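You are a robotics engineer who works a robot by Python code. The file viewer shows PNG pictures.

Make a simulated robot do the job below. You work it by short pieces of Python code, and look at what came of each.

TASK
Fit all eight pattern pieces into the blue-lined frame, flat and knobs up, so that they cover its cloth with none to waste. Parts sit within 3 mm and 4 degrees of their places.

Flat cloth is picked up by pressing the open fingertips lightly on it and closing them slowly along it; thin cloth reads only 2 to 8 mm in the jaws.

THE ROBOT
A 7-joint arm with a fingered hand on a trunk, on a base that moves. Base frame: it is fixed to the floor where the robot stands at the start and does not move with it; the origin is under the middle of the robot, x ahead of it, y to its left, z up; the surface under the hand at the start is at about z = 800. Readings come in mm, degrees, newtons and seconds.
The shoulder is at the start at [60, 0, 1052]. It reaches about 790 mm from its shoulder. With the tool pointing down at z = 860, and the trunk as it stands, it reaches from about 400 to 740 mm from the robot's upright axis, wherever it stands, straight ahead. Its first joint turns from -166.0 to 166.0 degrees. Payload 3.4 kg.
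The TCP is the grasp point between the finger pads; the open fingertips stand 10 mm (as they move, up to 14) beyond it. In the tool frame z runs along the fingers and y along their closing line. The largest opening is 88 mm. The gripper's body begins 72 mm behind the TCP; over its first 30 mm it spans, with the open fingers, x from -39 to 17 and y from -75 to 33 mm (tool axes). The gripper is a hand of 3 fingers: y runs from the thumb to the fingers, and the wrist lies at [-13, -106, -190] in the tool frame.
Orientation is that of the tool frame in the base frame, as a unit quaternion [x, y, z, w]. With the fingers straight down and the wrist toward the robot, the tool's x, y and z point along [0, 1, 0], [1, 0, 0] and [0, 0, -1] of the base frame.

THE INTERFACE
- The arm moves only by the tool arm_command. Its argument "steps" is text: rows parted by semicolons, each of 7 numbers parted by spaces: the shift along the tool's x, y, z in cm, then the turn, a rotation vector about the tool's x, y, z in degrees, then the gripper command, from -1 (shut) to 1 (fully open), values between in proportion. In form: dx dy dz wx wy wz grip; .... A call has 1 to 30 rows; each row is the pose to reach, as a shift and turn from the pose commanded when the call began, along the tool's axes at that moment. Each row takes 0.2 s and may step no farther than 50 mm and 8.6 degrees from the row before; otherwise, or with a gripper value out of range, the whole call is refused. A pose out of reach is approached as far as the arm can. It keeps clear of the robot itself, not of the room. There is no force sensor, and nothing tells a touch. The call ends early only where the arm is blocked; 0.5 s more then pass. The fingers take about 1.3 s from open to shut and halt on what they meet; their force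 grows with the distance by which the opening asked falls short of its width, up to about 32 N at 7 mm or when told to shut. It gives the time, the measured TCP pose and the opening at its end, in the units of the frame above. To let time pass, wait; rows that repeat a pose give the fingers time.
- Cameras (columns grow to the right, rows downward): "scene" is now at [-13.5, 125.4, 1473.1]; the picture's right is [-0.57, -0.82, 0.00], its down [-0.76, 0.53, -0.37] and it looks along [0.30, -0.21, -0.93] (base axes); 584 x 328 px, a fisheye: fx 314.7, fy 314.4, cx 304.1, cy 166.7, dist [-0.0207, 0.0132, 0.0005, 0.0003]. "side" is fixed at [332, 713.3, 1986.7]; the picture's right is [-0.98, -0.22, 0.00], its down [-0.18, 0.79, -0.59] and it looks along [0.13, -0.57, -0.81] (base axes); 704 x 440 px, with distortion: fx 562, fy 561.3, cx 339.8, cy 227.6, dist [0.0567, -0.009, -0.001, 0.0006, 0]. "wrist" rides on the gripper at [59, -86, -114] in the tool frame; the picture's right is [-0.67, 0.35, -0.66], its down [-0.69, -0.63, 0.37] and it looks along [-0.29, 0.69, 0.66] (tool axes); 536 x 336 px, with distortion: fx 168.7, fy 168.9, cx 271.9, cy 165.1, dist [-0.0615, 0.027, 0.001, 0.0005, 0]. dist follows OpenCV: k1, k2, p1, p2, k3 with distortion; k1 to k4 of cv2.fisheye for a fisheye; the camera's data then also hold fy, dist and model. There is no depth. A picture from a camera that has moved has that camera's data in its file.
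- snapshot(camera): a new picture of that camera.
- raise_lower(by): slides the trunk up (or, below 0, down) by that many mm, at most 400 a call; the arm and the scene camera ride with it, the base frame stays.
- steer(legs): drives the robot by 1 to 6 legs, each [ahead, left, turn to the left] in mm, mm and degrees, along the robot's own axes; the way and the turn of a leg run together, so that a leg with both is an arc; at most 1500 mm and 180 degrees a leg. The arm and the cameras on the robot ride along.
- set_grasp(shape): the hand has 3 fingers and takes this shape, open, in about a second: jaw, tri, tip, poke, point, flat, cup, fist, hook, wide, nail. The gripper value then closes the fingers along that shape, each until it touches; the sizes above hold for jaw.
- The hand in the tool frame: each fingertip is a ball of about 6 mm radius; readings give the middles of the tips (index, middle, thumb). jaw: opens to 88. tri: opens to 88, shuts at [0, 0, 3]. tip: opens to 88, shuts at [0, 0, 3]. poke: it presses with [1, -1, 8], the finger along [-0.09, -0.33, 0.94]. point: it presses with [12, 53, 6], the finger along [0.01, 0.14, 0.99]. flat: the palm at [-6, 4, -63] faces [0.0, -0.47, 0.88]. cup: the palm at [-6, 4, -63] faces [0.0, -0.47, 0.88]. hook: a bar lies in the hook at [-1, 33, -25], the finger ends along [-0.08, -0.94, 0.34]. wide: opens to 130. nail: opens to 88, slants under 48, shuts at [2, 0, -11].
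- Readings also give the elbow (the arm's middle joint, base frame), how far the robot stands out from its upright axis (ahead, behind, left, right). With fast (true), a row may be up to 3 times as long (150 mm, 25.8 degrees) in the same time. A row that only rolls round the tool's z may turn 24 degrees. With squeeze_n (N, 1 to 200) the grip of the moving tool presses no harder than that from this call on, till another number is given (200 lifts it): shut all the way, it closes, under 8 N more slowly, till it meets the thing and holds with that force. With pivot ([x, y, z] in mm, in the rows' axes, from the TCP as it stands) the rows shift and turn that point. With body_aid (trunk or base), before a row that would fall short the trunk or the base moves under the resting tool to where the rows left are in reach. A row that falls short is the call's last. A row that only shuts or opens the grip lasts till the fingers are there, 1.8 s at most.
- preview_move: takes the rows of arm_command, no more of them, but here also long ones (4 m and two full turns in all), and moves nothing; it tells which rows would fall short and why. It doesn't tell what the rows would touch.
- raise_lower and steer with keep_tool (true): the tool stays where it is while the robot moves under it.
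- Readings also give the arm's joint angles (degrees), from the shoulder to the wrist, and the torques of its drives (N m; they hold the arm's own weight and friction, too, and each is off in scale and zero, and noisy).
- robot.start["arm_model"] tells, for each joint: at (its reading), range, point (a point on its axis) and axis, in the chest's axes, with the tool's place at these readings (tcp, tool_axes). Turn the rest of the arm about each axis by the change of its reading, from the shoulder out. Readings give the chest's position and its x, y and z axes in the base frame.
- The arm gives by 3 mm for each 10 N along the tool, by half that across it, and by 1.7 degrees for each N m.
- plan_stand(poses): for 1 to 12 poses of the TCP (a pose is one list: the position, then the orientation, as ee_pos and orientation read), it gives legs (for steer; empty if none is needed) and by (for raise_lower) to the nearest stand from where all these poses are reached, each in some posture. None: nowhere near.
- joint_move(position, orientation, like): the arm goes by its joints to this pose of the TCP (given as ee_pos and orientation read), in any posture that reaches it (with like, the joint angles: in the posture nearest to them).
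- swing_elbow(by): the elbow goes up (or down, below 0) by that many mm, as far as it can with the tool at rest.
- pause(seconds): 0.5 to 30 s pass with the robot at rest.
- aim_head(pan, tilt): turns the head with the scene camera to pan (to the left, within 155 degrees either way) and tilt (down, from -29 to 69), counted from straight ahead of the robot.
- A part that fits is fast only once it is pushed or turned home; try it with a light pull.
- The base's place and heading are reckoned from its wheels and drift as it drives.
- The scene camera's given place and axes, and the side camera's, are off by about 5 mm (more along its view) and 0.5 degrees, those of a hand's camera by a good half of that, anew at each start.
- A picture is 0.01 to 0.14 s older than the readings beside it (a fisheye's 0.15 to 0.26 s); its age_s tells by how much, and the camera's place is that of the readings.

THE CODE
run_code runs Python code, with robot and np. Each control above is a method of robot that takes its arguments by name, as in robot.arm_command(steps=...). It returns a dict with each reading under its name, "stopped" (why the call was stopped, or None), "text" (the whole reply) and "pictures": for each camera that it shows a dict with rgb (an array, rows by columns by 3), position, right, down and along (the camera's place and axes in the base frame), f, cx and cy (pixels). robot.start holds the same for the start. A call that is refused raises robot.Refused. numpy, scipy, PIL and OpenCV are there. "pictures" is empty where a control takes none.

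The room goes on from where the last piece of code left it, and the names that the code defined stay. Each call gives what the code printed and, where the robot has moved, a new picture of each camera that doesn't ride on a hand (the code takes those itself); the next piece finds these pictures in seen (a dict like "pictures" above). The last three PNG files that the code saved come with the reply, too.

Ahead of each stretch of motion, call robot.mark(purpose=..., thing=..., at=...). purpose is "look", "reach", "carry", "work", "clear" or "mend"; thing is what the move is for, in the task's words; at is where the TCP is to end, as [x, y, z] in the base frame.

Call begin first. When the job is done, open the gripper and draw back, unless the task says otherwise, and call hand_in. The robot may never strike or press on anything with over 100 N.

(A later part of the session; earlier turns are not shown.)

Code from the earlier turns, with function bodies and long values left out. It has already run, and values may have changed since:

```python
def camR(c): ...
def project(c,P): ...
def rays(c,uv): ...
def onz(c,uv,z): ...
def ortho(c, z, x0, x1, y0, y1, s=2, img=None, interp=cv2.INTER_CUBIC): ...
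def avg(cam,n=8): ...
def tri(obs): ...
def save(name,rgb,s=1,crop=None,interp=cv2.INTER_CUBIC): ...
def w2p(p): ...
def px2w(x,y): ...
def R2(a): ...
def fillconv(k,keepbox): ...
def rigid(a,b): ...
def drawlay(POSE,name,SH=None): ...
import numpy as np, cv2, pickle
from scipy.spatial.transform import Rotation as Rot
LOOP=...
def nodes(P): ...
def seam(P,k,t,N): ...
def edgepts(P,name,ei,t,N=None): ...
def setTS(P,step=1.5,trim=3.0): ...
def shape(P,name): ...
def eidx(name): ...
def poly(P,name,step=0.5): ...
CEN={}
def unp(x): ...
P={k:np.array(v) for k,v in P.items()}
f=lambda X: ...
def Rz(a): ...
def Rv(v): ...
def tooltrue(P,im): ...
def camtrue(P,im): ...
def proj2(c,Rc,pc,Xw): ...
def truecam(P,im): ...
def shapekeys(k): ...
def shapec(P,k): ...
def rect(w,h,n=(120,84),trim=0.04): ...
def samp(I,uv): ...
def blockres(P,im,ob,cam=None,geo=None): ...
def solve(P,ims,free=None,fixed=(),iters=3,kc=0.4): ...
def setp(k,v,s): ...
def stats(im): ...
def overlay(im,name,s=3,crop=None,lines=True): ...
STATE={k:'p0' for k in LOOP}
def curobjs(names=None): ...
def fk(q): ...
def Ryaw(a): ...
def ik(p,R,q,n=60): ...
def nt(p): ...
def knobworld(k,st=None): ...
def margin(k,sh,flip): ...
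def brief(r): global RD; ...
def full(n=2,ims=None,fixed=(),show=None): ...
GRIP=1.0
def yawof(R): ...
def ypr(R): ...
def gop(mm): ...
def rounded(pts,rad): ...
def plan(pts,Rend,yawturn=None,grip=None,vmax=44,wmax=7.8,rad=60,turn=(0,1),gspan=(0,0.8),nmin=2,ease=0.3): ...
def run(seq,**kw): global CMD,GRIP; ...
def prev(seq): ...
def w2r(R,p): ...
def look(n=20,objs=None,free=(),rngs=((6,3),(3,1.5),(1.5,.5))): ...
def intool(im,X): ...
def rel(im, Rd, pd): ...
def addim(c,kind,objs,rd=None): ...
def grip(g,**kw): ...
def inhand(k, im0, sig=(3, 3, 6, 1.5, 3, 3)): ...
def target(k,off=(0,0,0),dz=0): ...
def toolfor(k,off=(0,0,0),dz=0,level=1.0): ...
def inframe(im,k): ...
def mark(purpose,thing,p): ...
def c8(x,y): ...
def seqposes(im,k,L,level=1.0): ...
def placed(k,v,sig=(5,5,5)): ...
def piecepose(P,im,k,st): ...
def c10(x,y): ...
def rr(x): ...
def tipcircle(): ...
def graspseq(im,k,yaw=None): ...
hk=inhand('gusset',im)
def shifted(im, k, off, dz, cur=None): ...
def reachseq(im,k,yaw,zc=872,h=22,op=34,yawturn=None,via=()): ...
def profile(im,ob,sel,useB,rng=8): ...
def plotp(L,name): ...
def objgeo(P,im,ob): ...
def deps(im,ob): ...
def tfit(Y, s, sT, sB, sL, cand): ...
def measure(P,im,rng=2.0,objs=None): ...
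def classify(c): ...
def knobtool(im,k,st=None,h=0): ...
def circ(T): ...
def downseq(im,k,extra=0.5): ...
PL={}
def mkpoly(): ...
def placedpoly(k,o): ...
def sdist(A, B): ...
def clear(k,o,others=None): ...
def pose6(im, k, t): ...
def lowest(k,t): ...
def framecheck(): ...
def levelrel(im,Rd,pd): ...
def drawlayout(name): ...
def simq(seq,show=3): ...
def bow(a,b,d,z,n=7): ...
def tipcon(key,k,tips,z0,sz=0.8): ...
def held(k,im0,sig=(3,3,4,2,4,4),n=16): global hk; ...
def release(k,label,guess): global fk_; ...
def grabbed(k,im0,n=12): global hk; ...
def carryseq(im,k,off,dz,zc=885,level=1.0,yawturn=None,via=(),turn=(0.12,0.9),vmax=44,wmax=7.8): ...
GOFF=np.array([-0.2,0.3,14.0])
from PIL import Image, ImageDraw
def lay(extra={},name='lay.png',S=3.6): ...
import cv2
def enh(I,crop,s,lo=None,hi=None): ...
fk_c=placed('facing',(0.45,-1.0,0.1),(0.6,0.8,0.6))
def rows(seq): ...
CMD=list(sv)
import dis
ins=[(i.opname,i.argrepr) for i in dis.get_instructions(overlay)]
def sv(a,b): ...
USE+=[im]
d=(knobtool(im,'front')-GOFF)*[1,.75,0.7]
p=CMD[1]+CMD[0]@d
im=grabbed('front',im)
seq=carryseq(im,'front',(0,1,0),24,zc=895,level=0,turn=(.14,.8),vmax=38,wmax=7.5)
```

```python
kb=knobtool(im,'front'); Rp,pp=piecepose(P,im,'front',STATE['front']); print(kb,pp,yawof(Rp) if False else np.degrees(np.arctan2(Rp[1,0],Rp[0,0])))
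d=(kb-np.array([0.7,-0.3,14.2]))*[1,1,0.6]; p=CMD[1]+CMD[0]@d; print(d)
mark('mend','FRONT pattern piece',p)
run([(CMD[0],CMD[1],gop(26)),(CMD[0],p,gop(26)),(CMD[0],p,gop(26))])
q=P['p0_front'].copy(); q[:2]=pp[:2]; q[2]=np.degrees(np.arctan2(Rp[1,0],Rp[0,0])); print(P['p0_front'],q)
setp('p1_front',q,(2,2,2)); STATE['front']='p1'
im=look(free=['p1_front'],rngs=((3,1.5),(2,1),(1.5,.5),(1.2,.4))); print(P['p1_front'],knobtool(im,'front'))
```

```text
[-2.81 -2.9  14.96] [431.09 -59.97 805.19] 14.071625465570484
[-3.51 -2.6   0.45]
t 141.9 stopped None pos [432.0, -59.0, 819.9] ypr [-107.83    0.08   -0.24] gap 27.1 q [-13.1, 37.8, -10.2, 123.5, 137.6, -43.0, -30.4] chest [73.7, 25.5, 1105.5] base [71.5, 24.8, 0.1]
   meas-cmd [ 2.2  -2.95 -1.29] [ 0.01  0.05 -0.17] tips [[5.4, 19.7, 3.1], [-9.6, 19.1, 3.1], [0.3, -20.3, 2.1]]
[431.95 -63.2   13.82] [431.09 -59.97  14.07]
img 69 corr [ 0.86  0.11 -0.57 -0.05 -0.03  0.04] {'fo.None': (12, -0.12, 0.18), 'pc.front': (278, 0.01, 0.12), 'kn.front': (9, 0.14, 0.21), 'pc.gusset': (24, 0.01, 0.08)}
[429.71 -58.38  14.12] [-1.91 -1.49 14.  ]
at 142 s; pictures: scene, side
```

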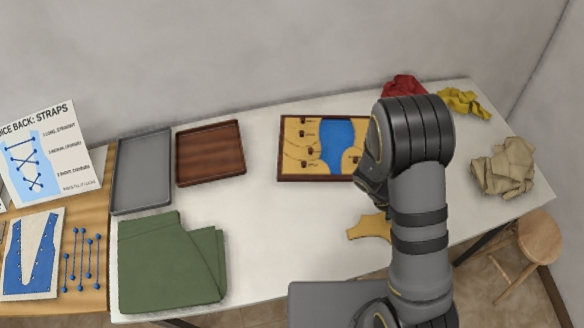

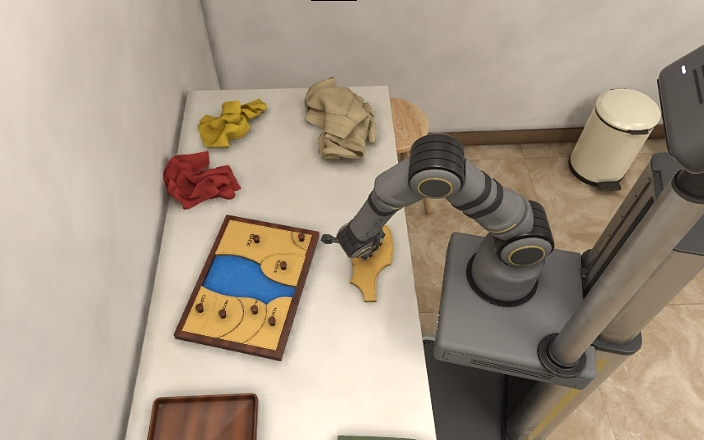

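```python
d=(knobtool(im,'front')-np.array([0.8,-0.1,14.1]))*[1,1,0.6]; p=CMD[1]+CMD[0]@d; print(d)
run([(CMD[0],p,GRIP)]); im=look(); kb=knobtool(im,'front'); print(kb)
if abs(kb[0]-0.6)<0.9 and abs(kb[1])<1.2:
    run([(CMD[0],CMD[1],-1)],squeeze_n=5); im=grabbed('front',im)
```

```text
[-2.71 -1.39 -0.06]
t 142.5 stopped None pos [429.4, -56.5, 819.0] ypr [-107.83    0.08   -0.24] gap 27.1 q [-13.5, 37.6, -10.0, 124.0, 137.6, -43.0, -29.8] chest [73.7, 25.6, 1105.5] base [71.5, 24.8, 0.1]
   meas-cmd [ 1.76 -2.6  -2.26] [ 0.01  0.05 -0.17] tips [[5.4, 19.7, 3.1], [-9.6, 19.1, 3.1], [0.3, -20.3, 2.1]]
img 70 corr [ 0.65  0.39 -0.17 -0.    0.03  0.  ] {'fo.None': (12, -0.12, 0.17), 'pc.front': (282, 0.01, 0.11), 'kn.front': (9, 0.11, 0.17), 'pc.gusset': (23, 0.03, 0.06)}
[ 1.    0.4  13.64]
t 144.3 stopped None pos [429.3, -56.6, 818.8] ypr [-107.83    0.08   -0.24] gap 6.5 q [-13.5, 37.7, -10.0, 124.0, 137.6, -43.0, -29.8] chest [73.8, 25.5, 1105.5] base [71.5, 24.8, 0.1]
   meas-cmd [ 1.66 -2.7  -2.46] [ 0.01  0.05 -0.17] tips [[4.6, 10.9, 3.8], [-9.3, 4.9, 2.7], [0.3, -11.1, 2.0]]
img 71 [ 0.77  0.25 -0.38  0.03  0.03  0.03] {'fo.None': (12, -0.12, 0.17), 'pc.front': (290, 0.01, 0.11), 'pc.gusset': (22, -0.0, 0.06)} 
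held [ 3.75 -0.55 32.02 13.47 -0.25 -0.16] knob in tool [1.31 0.51 3.47] (array([0.98, 0.19]), np.float64(11.3))
at 144 s; pictures: scene, side
```

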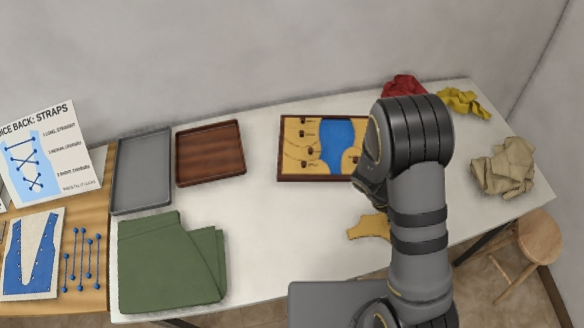

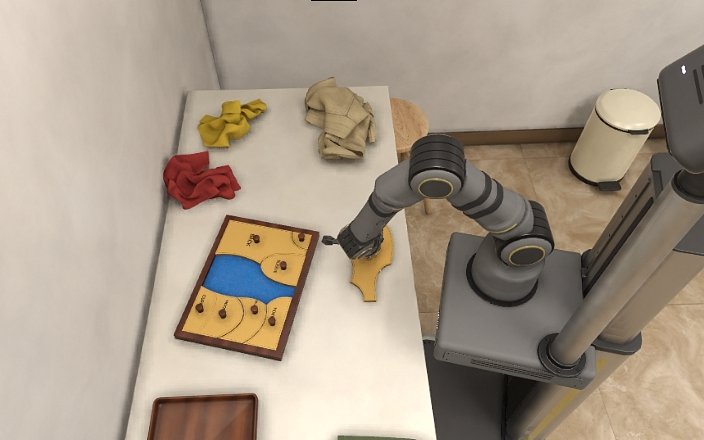

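```python
r=robot.snapshot(camera='wrist'); print(r.get('t'),r.get('fingertips'))
seq=carryseq(im,'front',(0,1,0),24,zc=893,level=0,turn=(.14,.8),vmax=38,wmax=7.5)
t=robot.preview_move(steps=rows(seq))['text']; print(len(seq),t); assert 'every row' in t
mark('carry','FRONT pattern piece',seq[-1][1]-[0,0,24]); run(seq); im=held('front',im)
t=inframe(im,'front'); print(lowest('front',t)); overlay(im,'w.png',2.5)
```

```text
None None
18 every row is in reach
fingertips at the last pose, as now bent (base frame): [[725.0, 82.0, 854.0], [712.0, 73.0, 854.0], [704.0, 90.0, 855.0]]
t 148.3 stopped None pos [713.3, 83.7, 857.0] ypr [-32.51  -0.41   0.04] gap 5.9 q [-9.2, 56.2, 4.4, 74.4, 122.3, -34.1, -91.5] chest [74.2, 25.7, 1105.4] base [71.5, 24.8, 0.1]
   meas-cmd [ 2.36 -3.72 -0.58] [-0.08 -0.22 -0.29] tips [[4.6, 10.9, 3.8], [-9.3, 4.9, 2.7], [0.3, -9.8, 2.7]]
img 72 [ 0.75  0.11 -0.24  0.15  0.07  0.14] {'fo.None': (107, -0.02, 0.3), 'pc.back': (59, -0.07, 0.15), 'kn.sleeve': (24, 0.09, 0.21), 'pc.gusset': (49, -0.09, 0.14), 'pc.yoke': (8, -0.06, 0.69), 'pc.facing': (86, 0.09, 0.21), 'kn.facing': (22, -0.52, 0.78), 'pc.hood': (65, 0.19, 0.28), 'kn.hood': (29, -0.24, 0.53), 'pc.cuff': (116, 0.01, 0.1), 'kn.cuff': (14, 0.19, 0.3), 'pc.front': (233, -0.0, 0.08)} 
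held [ 4.1  -0.59 30.99 13.61  2.02 -0.68] [0.13 0.08 0.09 0.31 0.19 0.25] knob [1.57 0.91 3.65] (array([0.66, 0.92]), np.float64(10.7)) 
in frame [-0.76 -0.19 -1.13 25.44  1.19 -1.63]
(np.float64(22.1), np.float64(28.8))
at 148 s; pictures: scene, side, w.png
```

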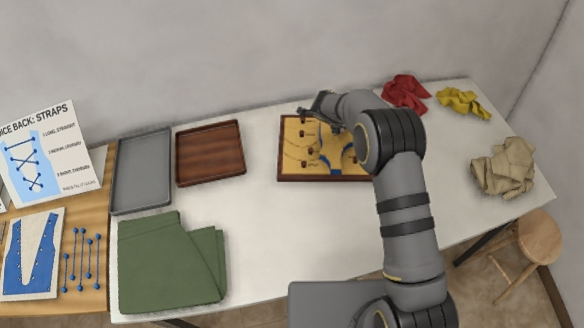

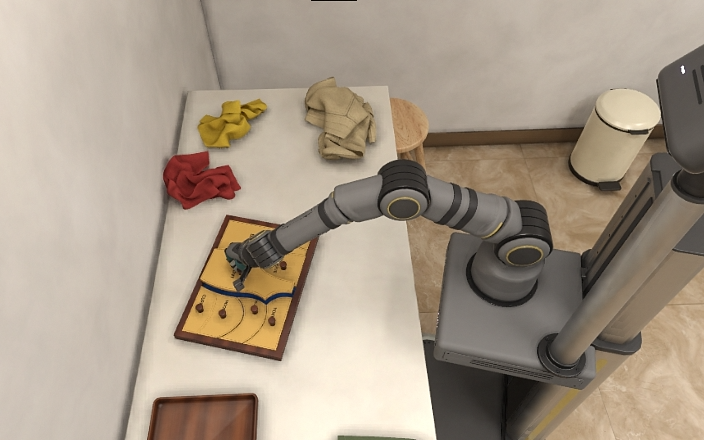

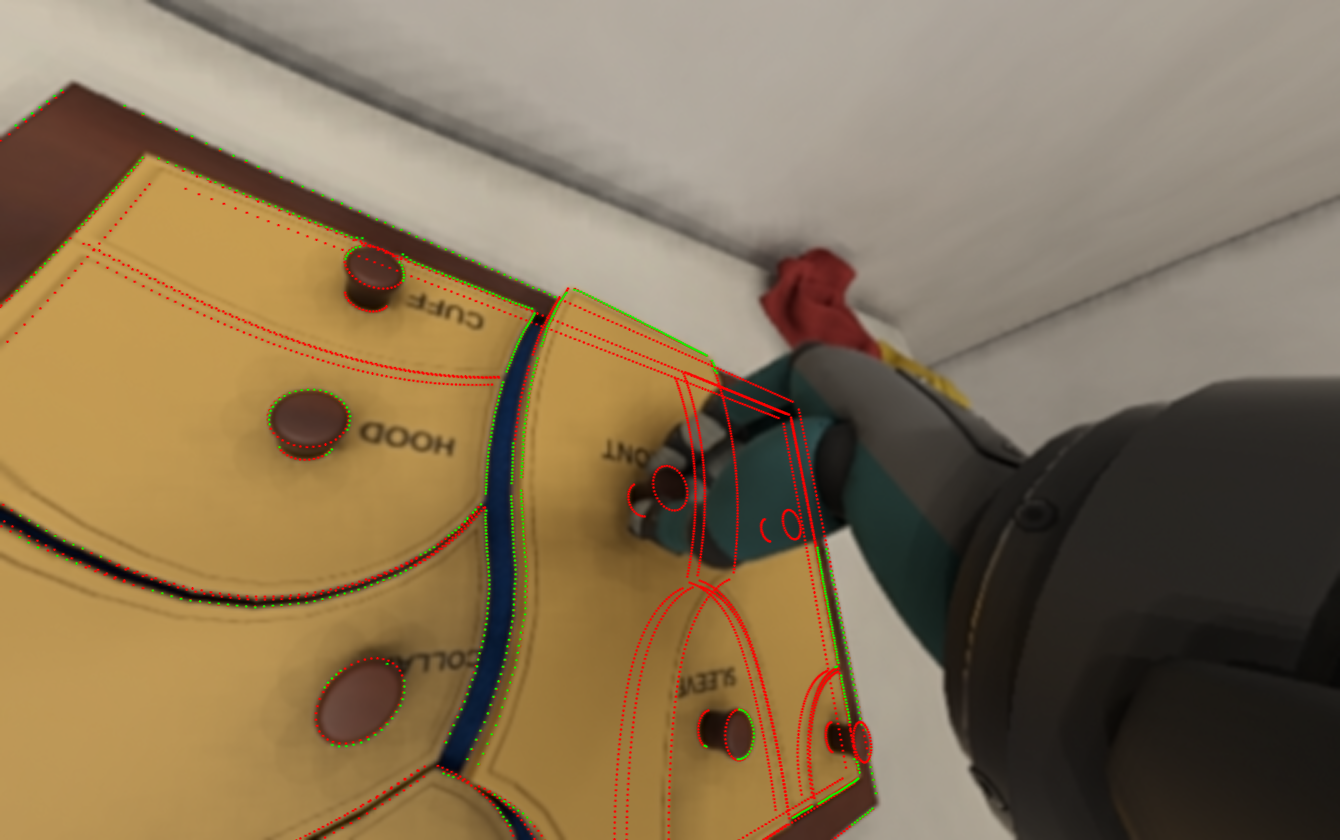

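```python
USE+=[im]; full(2,USE,show=[fk_c,'f0_yoke','f0_hood','f0_cuff','f0_back','f0_sleeve','WH',hk]); mkpoly(); print(inframe(im,'front'),stats(im))
def clear3(k,t,top=7.3):
    # side clearance of only those parts of the held piece that are below the neighbours' tops
    X=np.c_[PL[k]-CEN[k],np.zeros(len(PL[k]))]@Rot.from_euler('XYZ',[t[4],t[5],t[2]],degrees=True).as_matrix().T+np.r_[CEN[k]+np.array(t[:2]),t[3]]
    A=X[X[:,2]<top,:2]; w,h=P['WH']/2; r={}
    if not len(A): return r
    for n,v in (('v-',A[:,1].min()+h),('v+',h-A[:,1].max())):
        if v<8: r[n]=round(float(v),2)
    for q in LOOP:
        if q!=k:
            v=sdist(A,placedpoly(q,P[STATE[q]+'_'+q][:3])).min()
            if v<8: r[q]=round(float(v),2)
    return r
for t in [(0.3,1,0,9,3,0),(0.3,1,0,7,3,0),(0.1,0,0,6,3,0),(0,-0.6,0,5,3,0),(-0.2,-0.6,0,3,1.5,0),(-0.2,-0.6,0,0,0,0)]: print(t,lowest('front',t),clear3('front',t))
s=[pose6(im,'front',t) for t in [(-0.2,0.5,-0.5,19.5,2.2,-0.8),(0.3,1.0,0,14,3,0)]]
run(s); im=held('front',im); t=inframe(im,'front'); print(lowest('front',t))
```

```text
f1_facing [ 0.14 -1.12  0.58] [0.08 0.08 0.07]
f0_yoke [ 0.16 -0.02  0.29] [0.1  0.06 0.06]
f0_hood [ 0.79 -2.07 -0.09] [0.05 0.09 0.07]
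f0_cuff [ 0.75 -1.15  0.08] [0.05 0.06 0.05]
f0_back [-0.49 -1.05 -0.  ] [0.05 0.03 0.03]
f0_sleeve [-1.41  0.56  0.24] [0.08 0.07 0.1 ]
WH [320.96 220.87] [0.19 0.14]
h2_front [ 4.04 -0.67 30.96 13.56  2.04 -0.66] [0.18 0.16 0.1  0.36 0.19 0.26]
[-0.81 -0.11 -1.16 25.45  1.16 -1.57] {'fo.None': (107, -0.0, 0.26), 'pc.back': (58, -0.09, 0.16), 'kn.sleeve': (24, 0.13, 0.26), 'pc.gusset': (50, -0.05, 0.1), 'pc.yoke': (8, -0.06, 0.58), 'pc.facing': (88, 0.01, 0.16), 'kn.facing': (19, -0.19, 0.28), 'pc.hood': (64, 0.09, 0.14), 'kn.hood': (29, -0.12, 0.3), 'pc.cuff': (116, 0.02, 0.08), 'kn.cuff': (14, 0.12, 0.23), 'pc.front': (232, 0.0, 0.08)}
(0.3, 1, 0, 9, 3, 0) (np.float64(4.4), np.float64(15.9)) {'v-': 2.09, 'back': 2.01, 'hood': 1.88, 'cuff': 2.01}
(0.3, 1, 0, 7, 3, 0) (np.float64(2.4), np.float64(13.9)) {'v-': 2.09, 'back': 1.51, 'facing': 1.25, 'hood': 1.47, 'cuff': 2.01}
(0.1, 0, 0, 6, 3, 0) (np.float64(1.4), np.float64(12.9)) {'v-': 1.09, 'back': 1.44, 'sleeve': 6.39, 'facing': 1.39, 'hood': 1.72, 'cuff': 2.04}
(0, -0.6, 0, 5, 3, 0) (np.float64(0.4), np.float64(11.9)) {'v-': 0.49, 'back': 1.54, 'sleeve': 2.62, 'facing': 1.59, 'hood': 1.87, 'cuff': 2.03}
(-0.2, -0.6, 0, 3, 1.5, 0) (np.float64(0.7), np.float64(6.4)) {'v-': 0.4, 'v+': 1.64, 'back': 1.34, 'sleeve': 2.43, 'yoke': 1.45, 'facing': 1.6, 'hood': 2.07, 'cuff': 2.22}
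(-0.2, -0.6, 0, 0, 0, 0) (np.float64(0.0), np.float64(0.0)) {'v-': 0.37, 'v+': 1.59, 'back': 1.34, 'sleeve': 2.44, 'yoke': 1.45, 'facing': 1.61, 'hood': 2.07, 'cuff': 2.22}
t 149.3 stopped None pos [712.7, 84.7, 844.8] ypr [-31.19   0.58  -2.43] gap 5.9 q [-8.9, 58.9, 5.5, 71.6, 122.6, -36.0, -94.7] chest [74.2, 25.7, 1105.4] base [71.5, 24.8, 0.1]
   meas-cmd [ 2.37 -4.14 -1.49] [-0.14  0.09 -0.17] tips [[4.6, 10.9, 3.8], [-9.3, 4.9, 2.7], [0.3, -9.8, 2.7]]
img 73 [ 1.14  0.66 -0.18  0.22  0.08  0.06] {'fo.None': (115, -0.05, 0.22), 'pc.back': (55, -0.17, 0.25), 'kn.sleeve': (21, 0.09, 0.18), 'pc.gusset': (50, -0.03, 0.09), 'pc.yoke': (4, 0.13, 0.8), 'pc.facing': (86, 0.02, 0.16), 'kn.facing': (24, -0.21, 0.38), 'kn.hood': (29, -0.06, 0.31), 'kn.cuff': (12, 0.26, 0.38), 'pc.hood': (58, 0.1, 0.15), 'pc.cuff': (109, 0.03, 0.05), 'pc.front': (207, -0.0, 0.08)} 
held [ 4.   -0.74 30.89 13.19  1.86 -0.51] [0.16 0.11 0.1  0.39 0.22 0.25] knob [1.53 0.98 3.22] (array([0.66, 0.92]), np.float64(10.7)) 
in frame [-0.13  1.23  0.07 13.31  3.12  0.26]
(np.float64(8.4), np.float64(20.5))
at 149 s; pictures: scene, side
```

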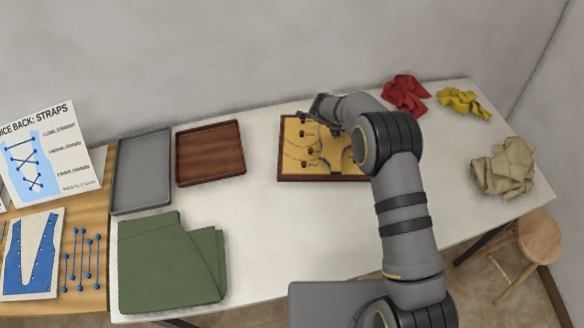

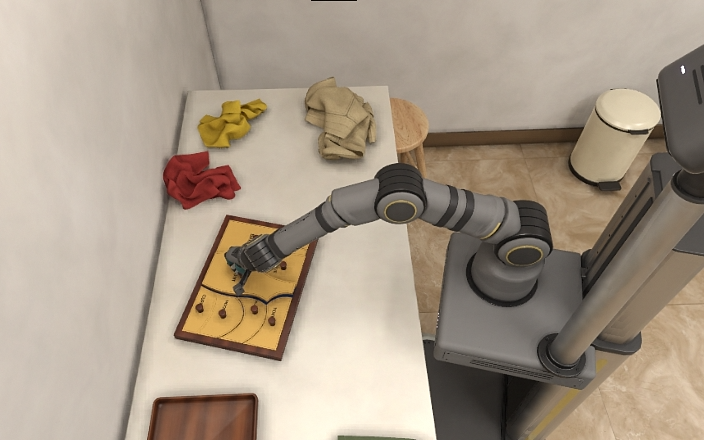

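```python
s=[pose6(im,'front',t) for t in [(0.2,1.1,0,9.8,3,0.1),(0.2,0.5,0,7.3,3,0.1),(0.0,-0.6,0,5.8,3,0.1)]]
run(s); im=held('front',im); t=inframe(im,'front'); print(lowest('front',t),clear3('front',t),clear('front',t[:3])); overlay(im,'w.png',4,(100,60,380,336))
```

```text
t 150.2 stopped None pos [715.4, 84.2, 838.0] ypr [-31.18   0.19  -1.74] gap 5.9 q [-9.0, 60.0, 5.1, 71.2, 121.9, -34.8, -93.4] chest [74.2, 25.7, 1105.4] base [71.5, 24.8, 0.1]
   meas-cmd [ 3.28 -4.72 -0.76] [ 0.1  -0.49 -0.09] tips [[4.6, 10.9, 3.8], [-9.3, 4.9, 2.7], [0.3, -9.8, 2.7]]
img 74 [ 0.92  1.37 -0.76  0.16  0.17  0.12] {'fo.None': (120, 0.01, 0.19), 'pc.back': (55, -0.12, 0.2), 'kn.sleeve': (21, 0.07, 0.17), 'pc.gusset': (50, -0.04, 0.09), 'kn.facing': (27, -0.23, 0.38), 'kn.hood': (30, -0.1, 0.35), 'kn.cuff': (11, 0.24, 0.35), 'pc.facing': (58, -0.0, 0.18), 'pc.hood': (20, 0.09, 0.19), 'pc.cuff': (88, -0.0, 0.07), 'pc.front': (75, 0.0, 0.09)} 
held [ 3.96 -0.65 30.71 13.04  2.21 -0.96] [0.47 0.42 0.28 0.67 0.4  0.41] knob [1.41 0.94 3.09] (array([0.66, 0.92]), np.float64(10.7)) 
in frame [ 0.31 -0.38 -0.09  5.7   2.74 -0.77]
(np.float64(0.8), np.float64(12.2)) {'v-': 0.61, 'back': 1.76, 'sleeve': 2.37, 'facing': 1.27, 'hood': 1.55, 'cuff': 1.82} {'v-': 0.53, 'v+': 1.36, 'back': 1.76, 'sleeve': 2.37, 'yoke': 0.76, 'facing': 1.1, 'hood': 1.53, 'cuff': 1.82}
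at 150 s; pictures: scene, side, w.png
```

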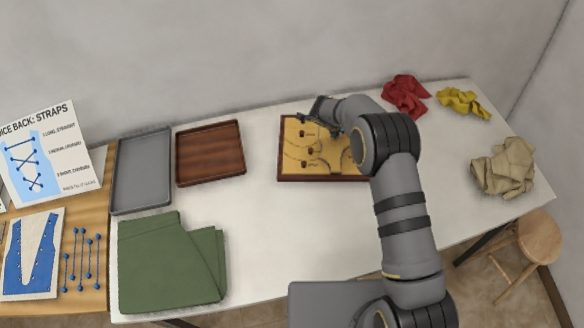

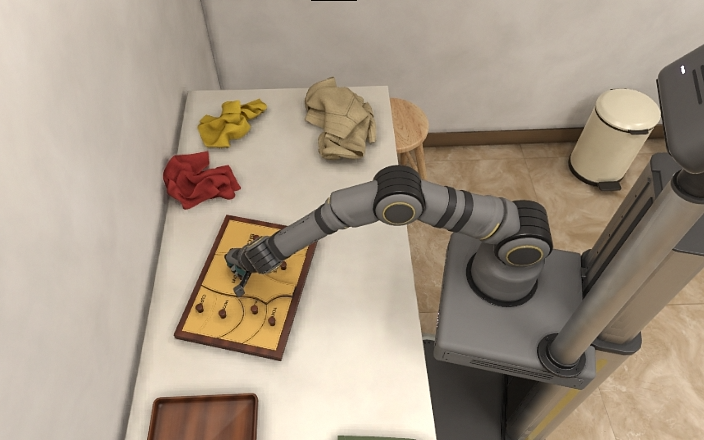

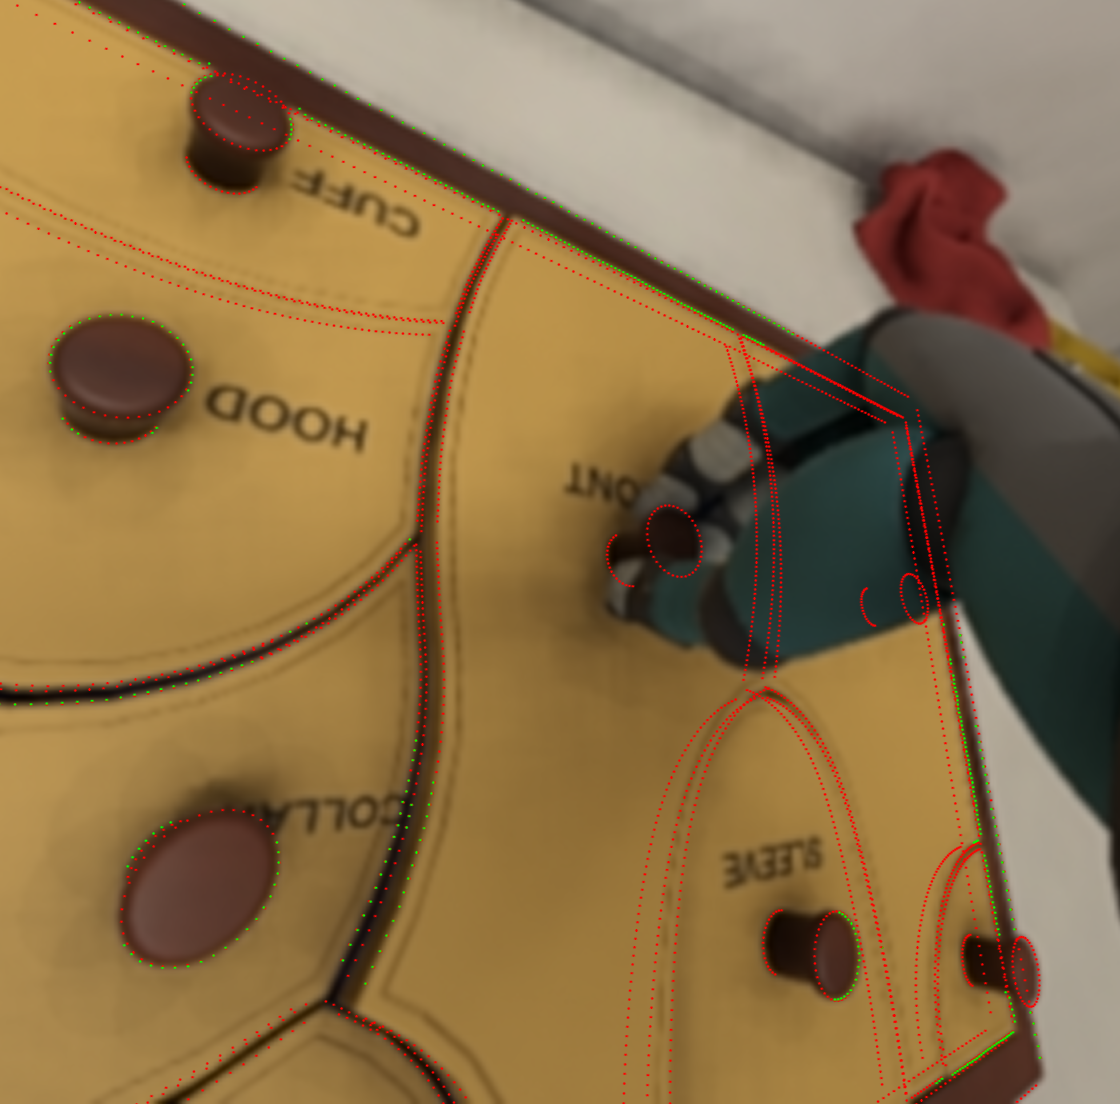

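```python
s=[pose6(im,'front',t) for t in [(-0.2,-0.8,0.15,4.0,1.9,-0.3),(-0.2,-0.8,0.15,2.0,0.9,-0.2),(-0.2,-0.7,0.12,0.2,0,-0.2)]]
run(s); im=held('front',im); t=inframe(im,'front'); print(lowest('front',t),clear('front',t[:3])); overlay(im,'w.png',4,(100,60,380,336))
S=avg('side',20)['rgb']; Image.fromarray(cv2.resize(np.clip(S[205:370,165:330],0,255).astype(np.uint8),None,fx=6,fy=6,interpolation=cv2.INTER_CUBIC)).save('s.png')
```

```text
t 151.3 stopped None pos [712.9, 84.8, 832.6] ypr [-31.16  -1.95  -0.97] gap 5.3 q [-11.7, 59.5, 1.5, 74.1, 118.2, -31.7, -86.6] chest [74.2, 25.7, 1105.4] base [71.5, 24.8, 0.1]
   meas-cmd [ 1.07 -3.73 -0.56] [ 0.23  0.01 -0.27] tips [[4.6, 10.9, 3.8], [-9.7, 4.4, 3.1], [0.9, -9.5, 3.1]]
img 75 [ 0.48 -0.66 -0.19  0.09  0.04 -0.  ] {'fo.None': (109, -0.0, 0.17), 'pc.back': (45, -0.12, 0.21), 'kn.sleeve': (22, 0.13, 0.26), 'pc.gusset': (49, -0.03, 0.07), 'kn.facing': (26, -0.23, 0.51), 'kn.hood': (26, -0.07, 0.25), 'kn.cuff': (8, 0.25, 0.37), 'pc.facing': (42, -0.03, 0.17), 'pc.hood': (10, 0.12, 0.18), 'pc.cuff': (88, 0.03, 0.1), 'pc.front': (56, 0.01, 0.08)} 
held [ 3.71 -0.92 30.64 12.86  2.25 -1.17] [0.7  0.64 2.91 0.74 1.37 2.33] knob [1.13 1.21 2.91] (array([0.42, 1.12]), np.float64(10.6)) 
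in frame [-0.28  0.01 -0.12  1.52  0.18 -0.43]
(np.float64(0.9), np.float64(2.2)) {'v-': 0.9, 'v+': 0.96, 'back': 1.06, 'sleeve': 1.82, 'yoke': 1.28, 'facing': 1.73, 'hood': 2.1, 'cuff': 2.51}
at 151 s; pictures: scene, side, w.png, s.png
```

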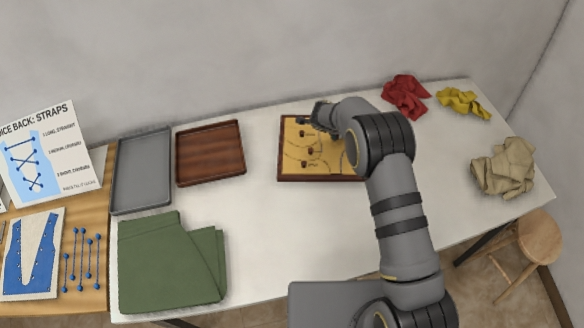

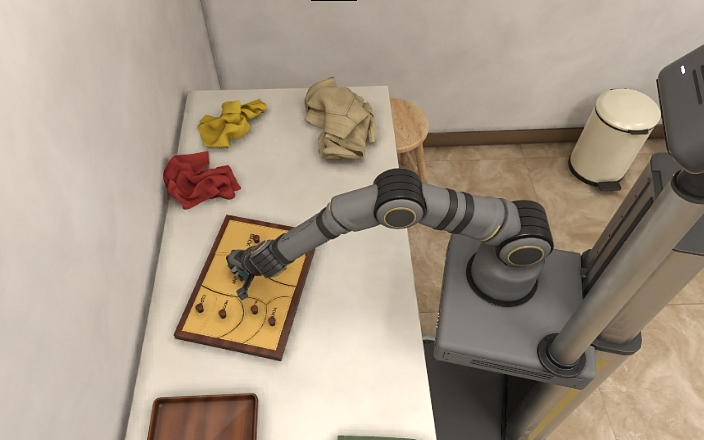

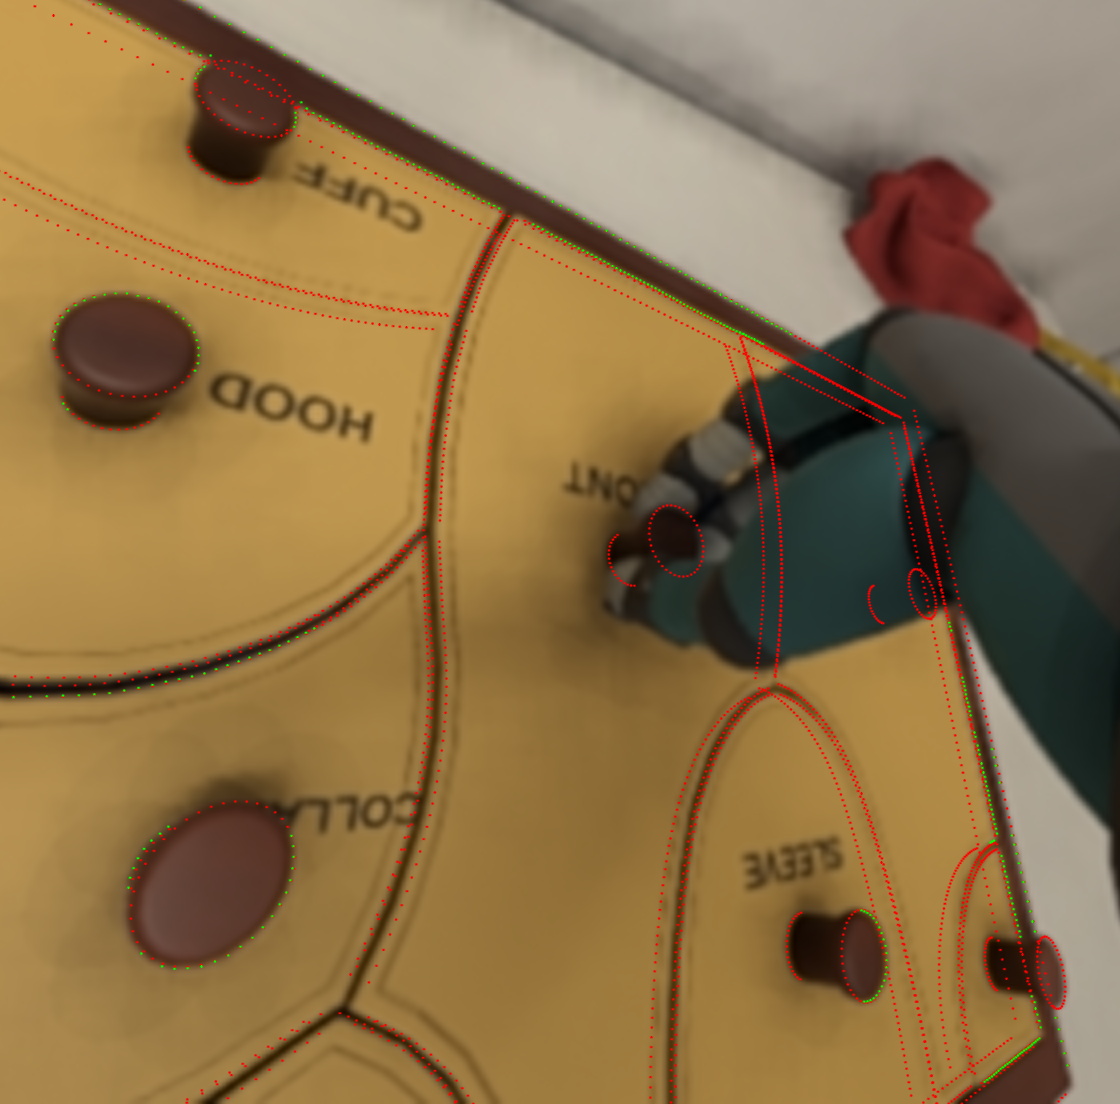

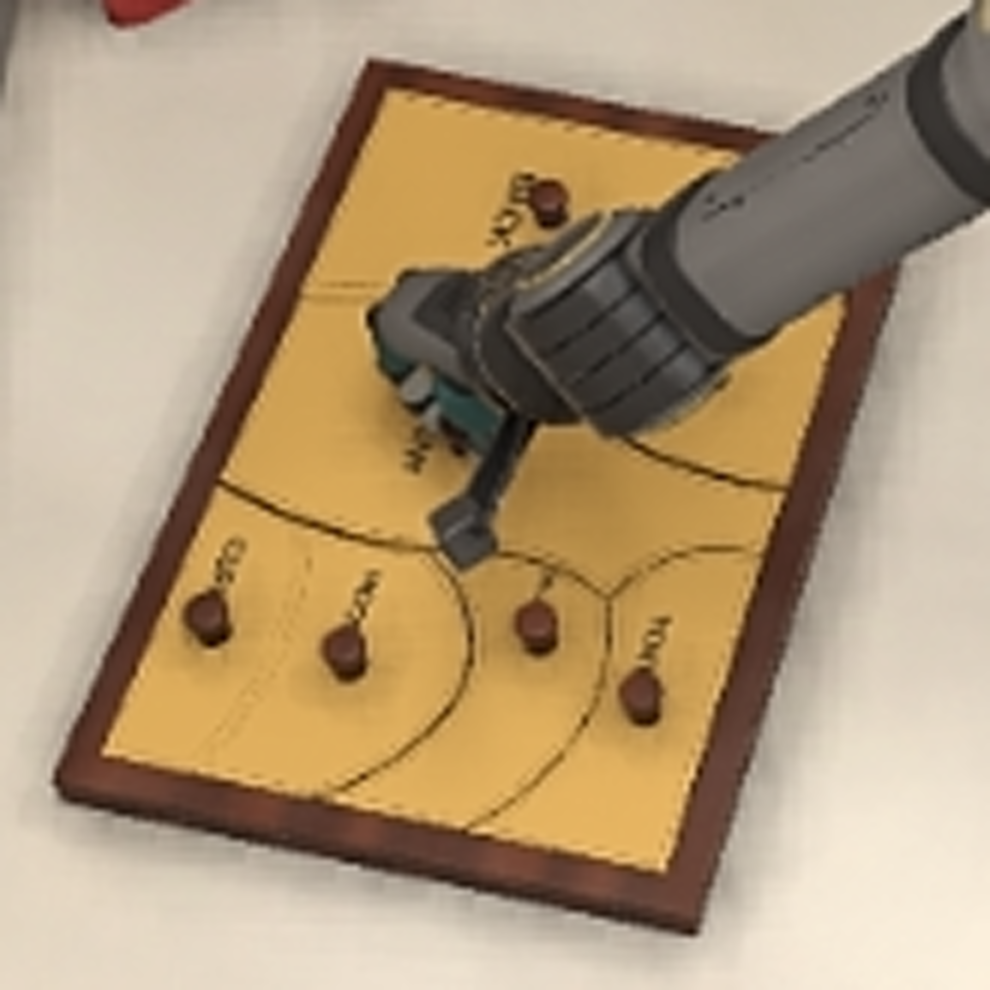

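```python
im=release('front','FRONT pattern piece',(-0.28,0.0,-0.1))
overlay(im,'w.png',4,(100,60,380,336))
Image.fromarray(cv2.resize(np.clip(im['rgb'],0,255).astype(np.uint8),None,fx=2.5,fy=2.5,interpolation=cv2.INTER_CUBIC)).save('raw.png')
```

```text
t 152.8 stopped None pos [712.8, 84.6, 832.8] ypr [-31.16  -1.95  -0.97] gap 28.1 q [-11.7, 59.5, 1.5, 74.1, 118.3, -31.7, -86.7] chest [74.1, 25.7, 1105.4] base [71.5, 24.8, 0.1]
   meas-cmd [ 0.97 -3.93 -0.36] [ 0.23  0.01 -0.27] tips [[5.3, 21.9, 4.1], [-9.0, 21.1, 3.5], [-0.3, -20.6, 3.1]]
img 76 corr [ 0.53 -0.58 -0.26  0.08  0.03 -0.01] {'fo.None': (110, 0.0, 0.17), 'pc.back': (46, -0.15, 0.24), 'pc.front': (56, 0.03, 0.11), 'kn.front': (14, 0.2, 0.3), 'pc.sleeve': (4, 0.51, 0.75), 'kn.sleeve': (22, 0.1, 0.29), 'pc.gusset': (49, -0.03, 0.08), 'pc.facing': (40, -0.03, 0.17), 'kn.facing': (27, -0.31, 0.61), 'pc.hood': (12, 0.32, 0.48), 'kn.hood': (27, -0.1, 0.26), 'pc.cuff': (87, 0.03, 0.09), 'kn.cuff': (8, 0.32, 0.48)}
front [ 0.53 -0.11 -0.29] {'v-': 0.68, 'v+': 1.06, 'back': 1.89, 'sleeve': 2.0, 'yoke': 0.09, 'facing': 0.82, 'hood': 1.3, 'cuff': 1.8}
at 153 s; pictures: scene, side, w.png, raw.png
```

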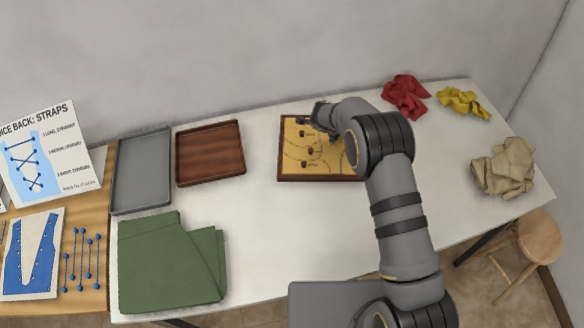

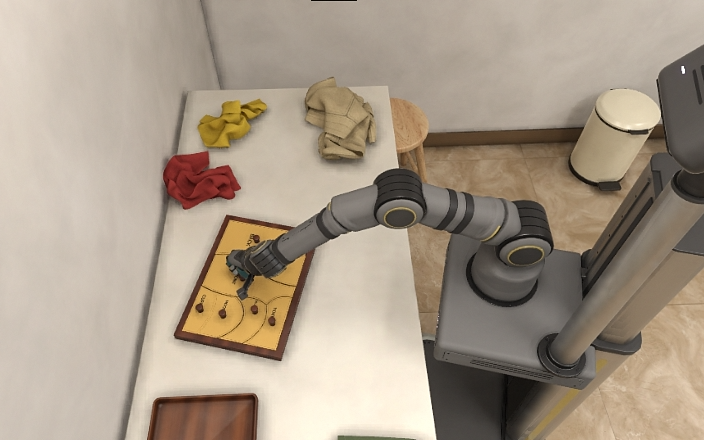

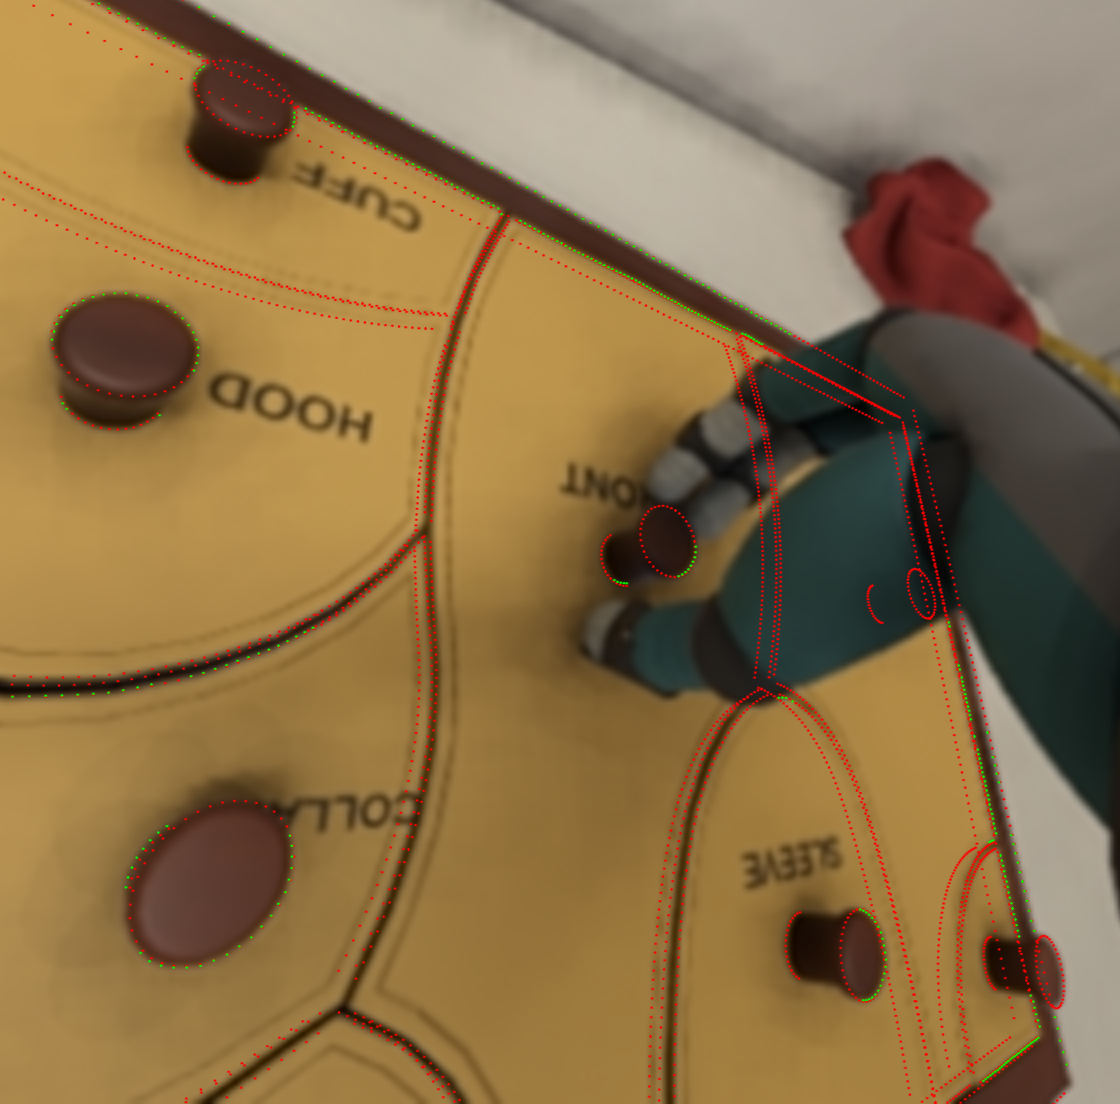

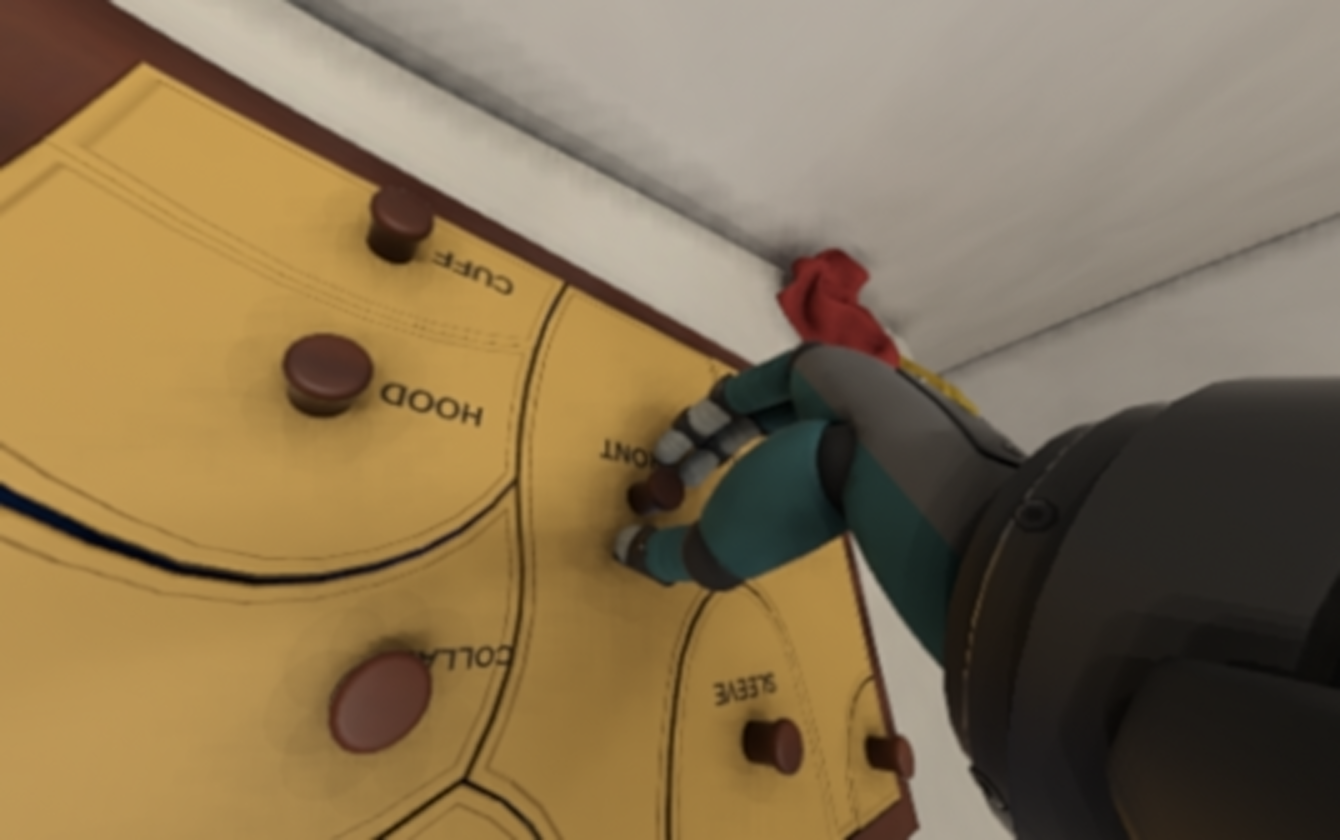

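```python
e=np.array([530,120,950.]); seq=plan([np.r_[CMD[1][:2],905],e],Ryaw(-31),grip=1,rad=50,gspan=(0.3,0.9),turn=(0.2,0.9),vmax=40)
t=robot.preview_move(steps=rows(seq))['text']; print(len(seq),t,[s[1].round(0) for s in seq[:4]]); assert 'every row' in t
mark('clear','FRONT pattern piece',e); run(seq)
im=look(); overlay(im,'w.png',2.5)
Image.fromarray(cv2.resize(np.clip(im['rgb'],0,255).astype(np.uint8)[40:300,60:380],None,fx=4,fy=4,interpolation=cv2.INTER_CUBIC)).save('raw.png')
S=avg('side',20)['rgb']; Image.fromarray(cv2.resize(np.clip(S[205:370,165:330],0,255).astype(np.uint8),None,fx=6,fy=6,interpolation=cv2.INTER_CUBIC)).save('s.png')
```

```text
9 every row is in reach
fingertips at the last pose, as now bent (base frame): [[553.0, 110.0, 945.0], [545.0, 98.0, 946.0], [514.0, 128.0, 946.0]] [array([712.,  89., 841.]), array([711.,  89., 864.]), array([699.,  91., 897.]), array([667.,  96., 916.])]
t 155.2 stopped None pos [533.6, 118.0, 948.3] ypr [-31.02  -0.28   0.5 ] gap 86.5 q [-19.4, 15.0, 4.8, 124.0, 116.4, -34.7, -72.7] chest [73.6, 25.7, 1105.8] base [71.5, 24.8, 0.1]
   meas-cmd [ 3.6 -2.  -1.7] [ 0.28 -0.5  -0.02] tips [[5.2, 50.1, 1.4], [-8.9, 49.8, 3.7], [1.0, -50.7, 1.4]]
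img 77 corr [-0.34  0.29  1.05  0.11  0.05  0.04] {'fo.None': (190, 0.08, 0.15), 'kn.back': (18, 0.51, 0.76), 'pc.front': (38, -0.13, 0.19), 'kn.front': (22, 0.14, 0.22), 'kn.sleeve': (20, 0.43, 0.64), 'kn.yoke': (25, 0.25, 0.39), 'pc.facing': (34, -0.06, 0.14), 'kn.facing': (23, 0.2, 0.29), 'pc.hood': (29, 0.02, 0.15), 'kn.hood': (22, 0.4, 0.59), 'pc.cuff': (81, -0.12, 0.18), 'kn.cuff': (4, 0.03, 0.14), 'pc.yoke': (50, -0.06, 0.1)}
at 155 s; pictures: scene, side, w.png, raw.png, s.png
```

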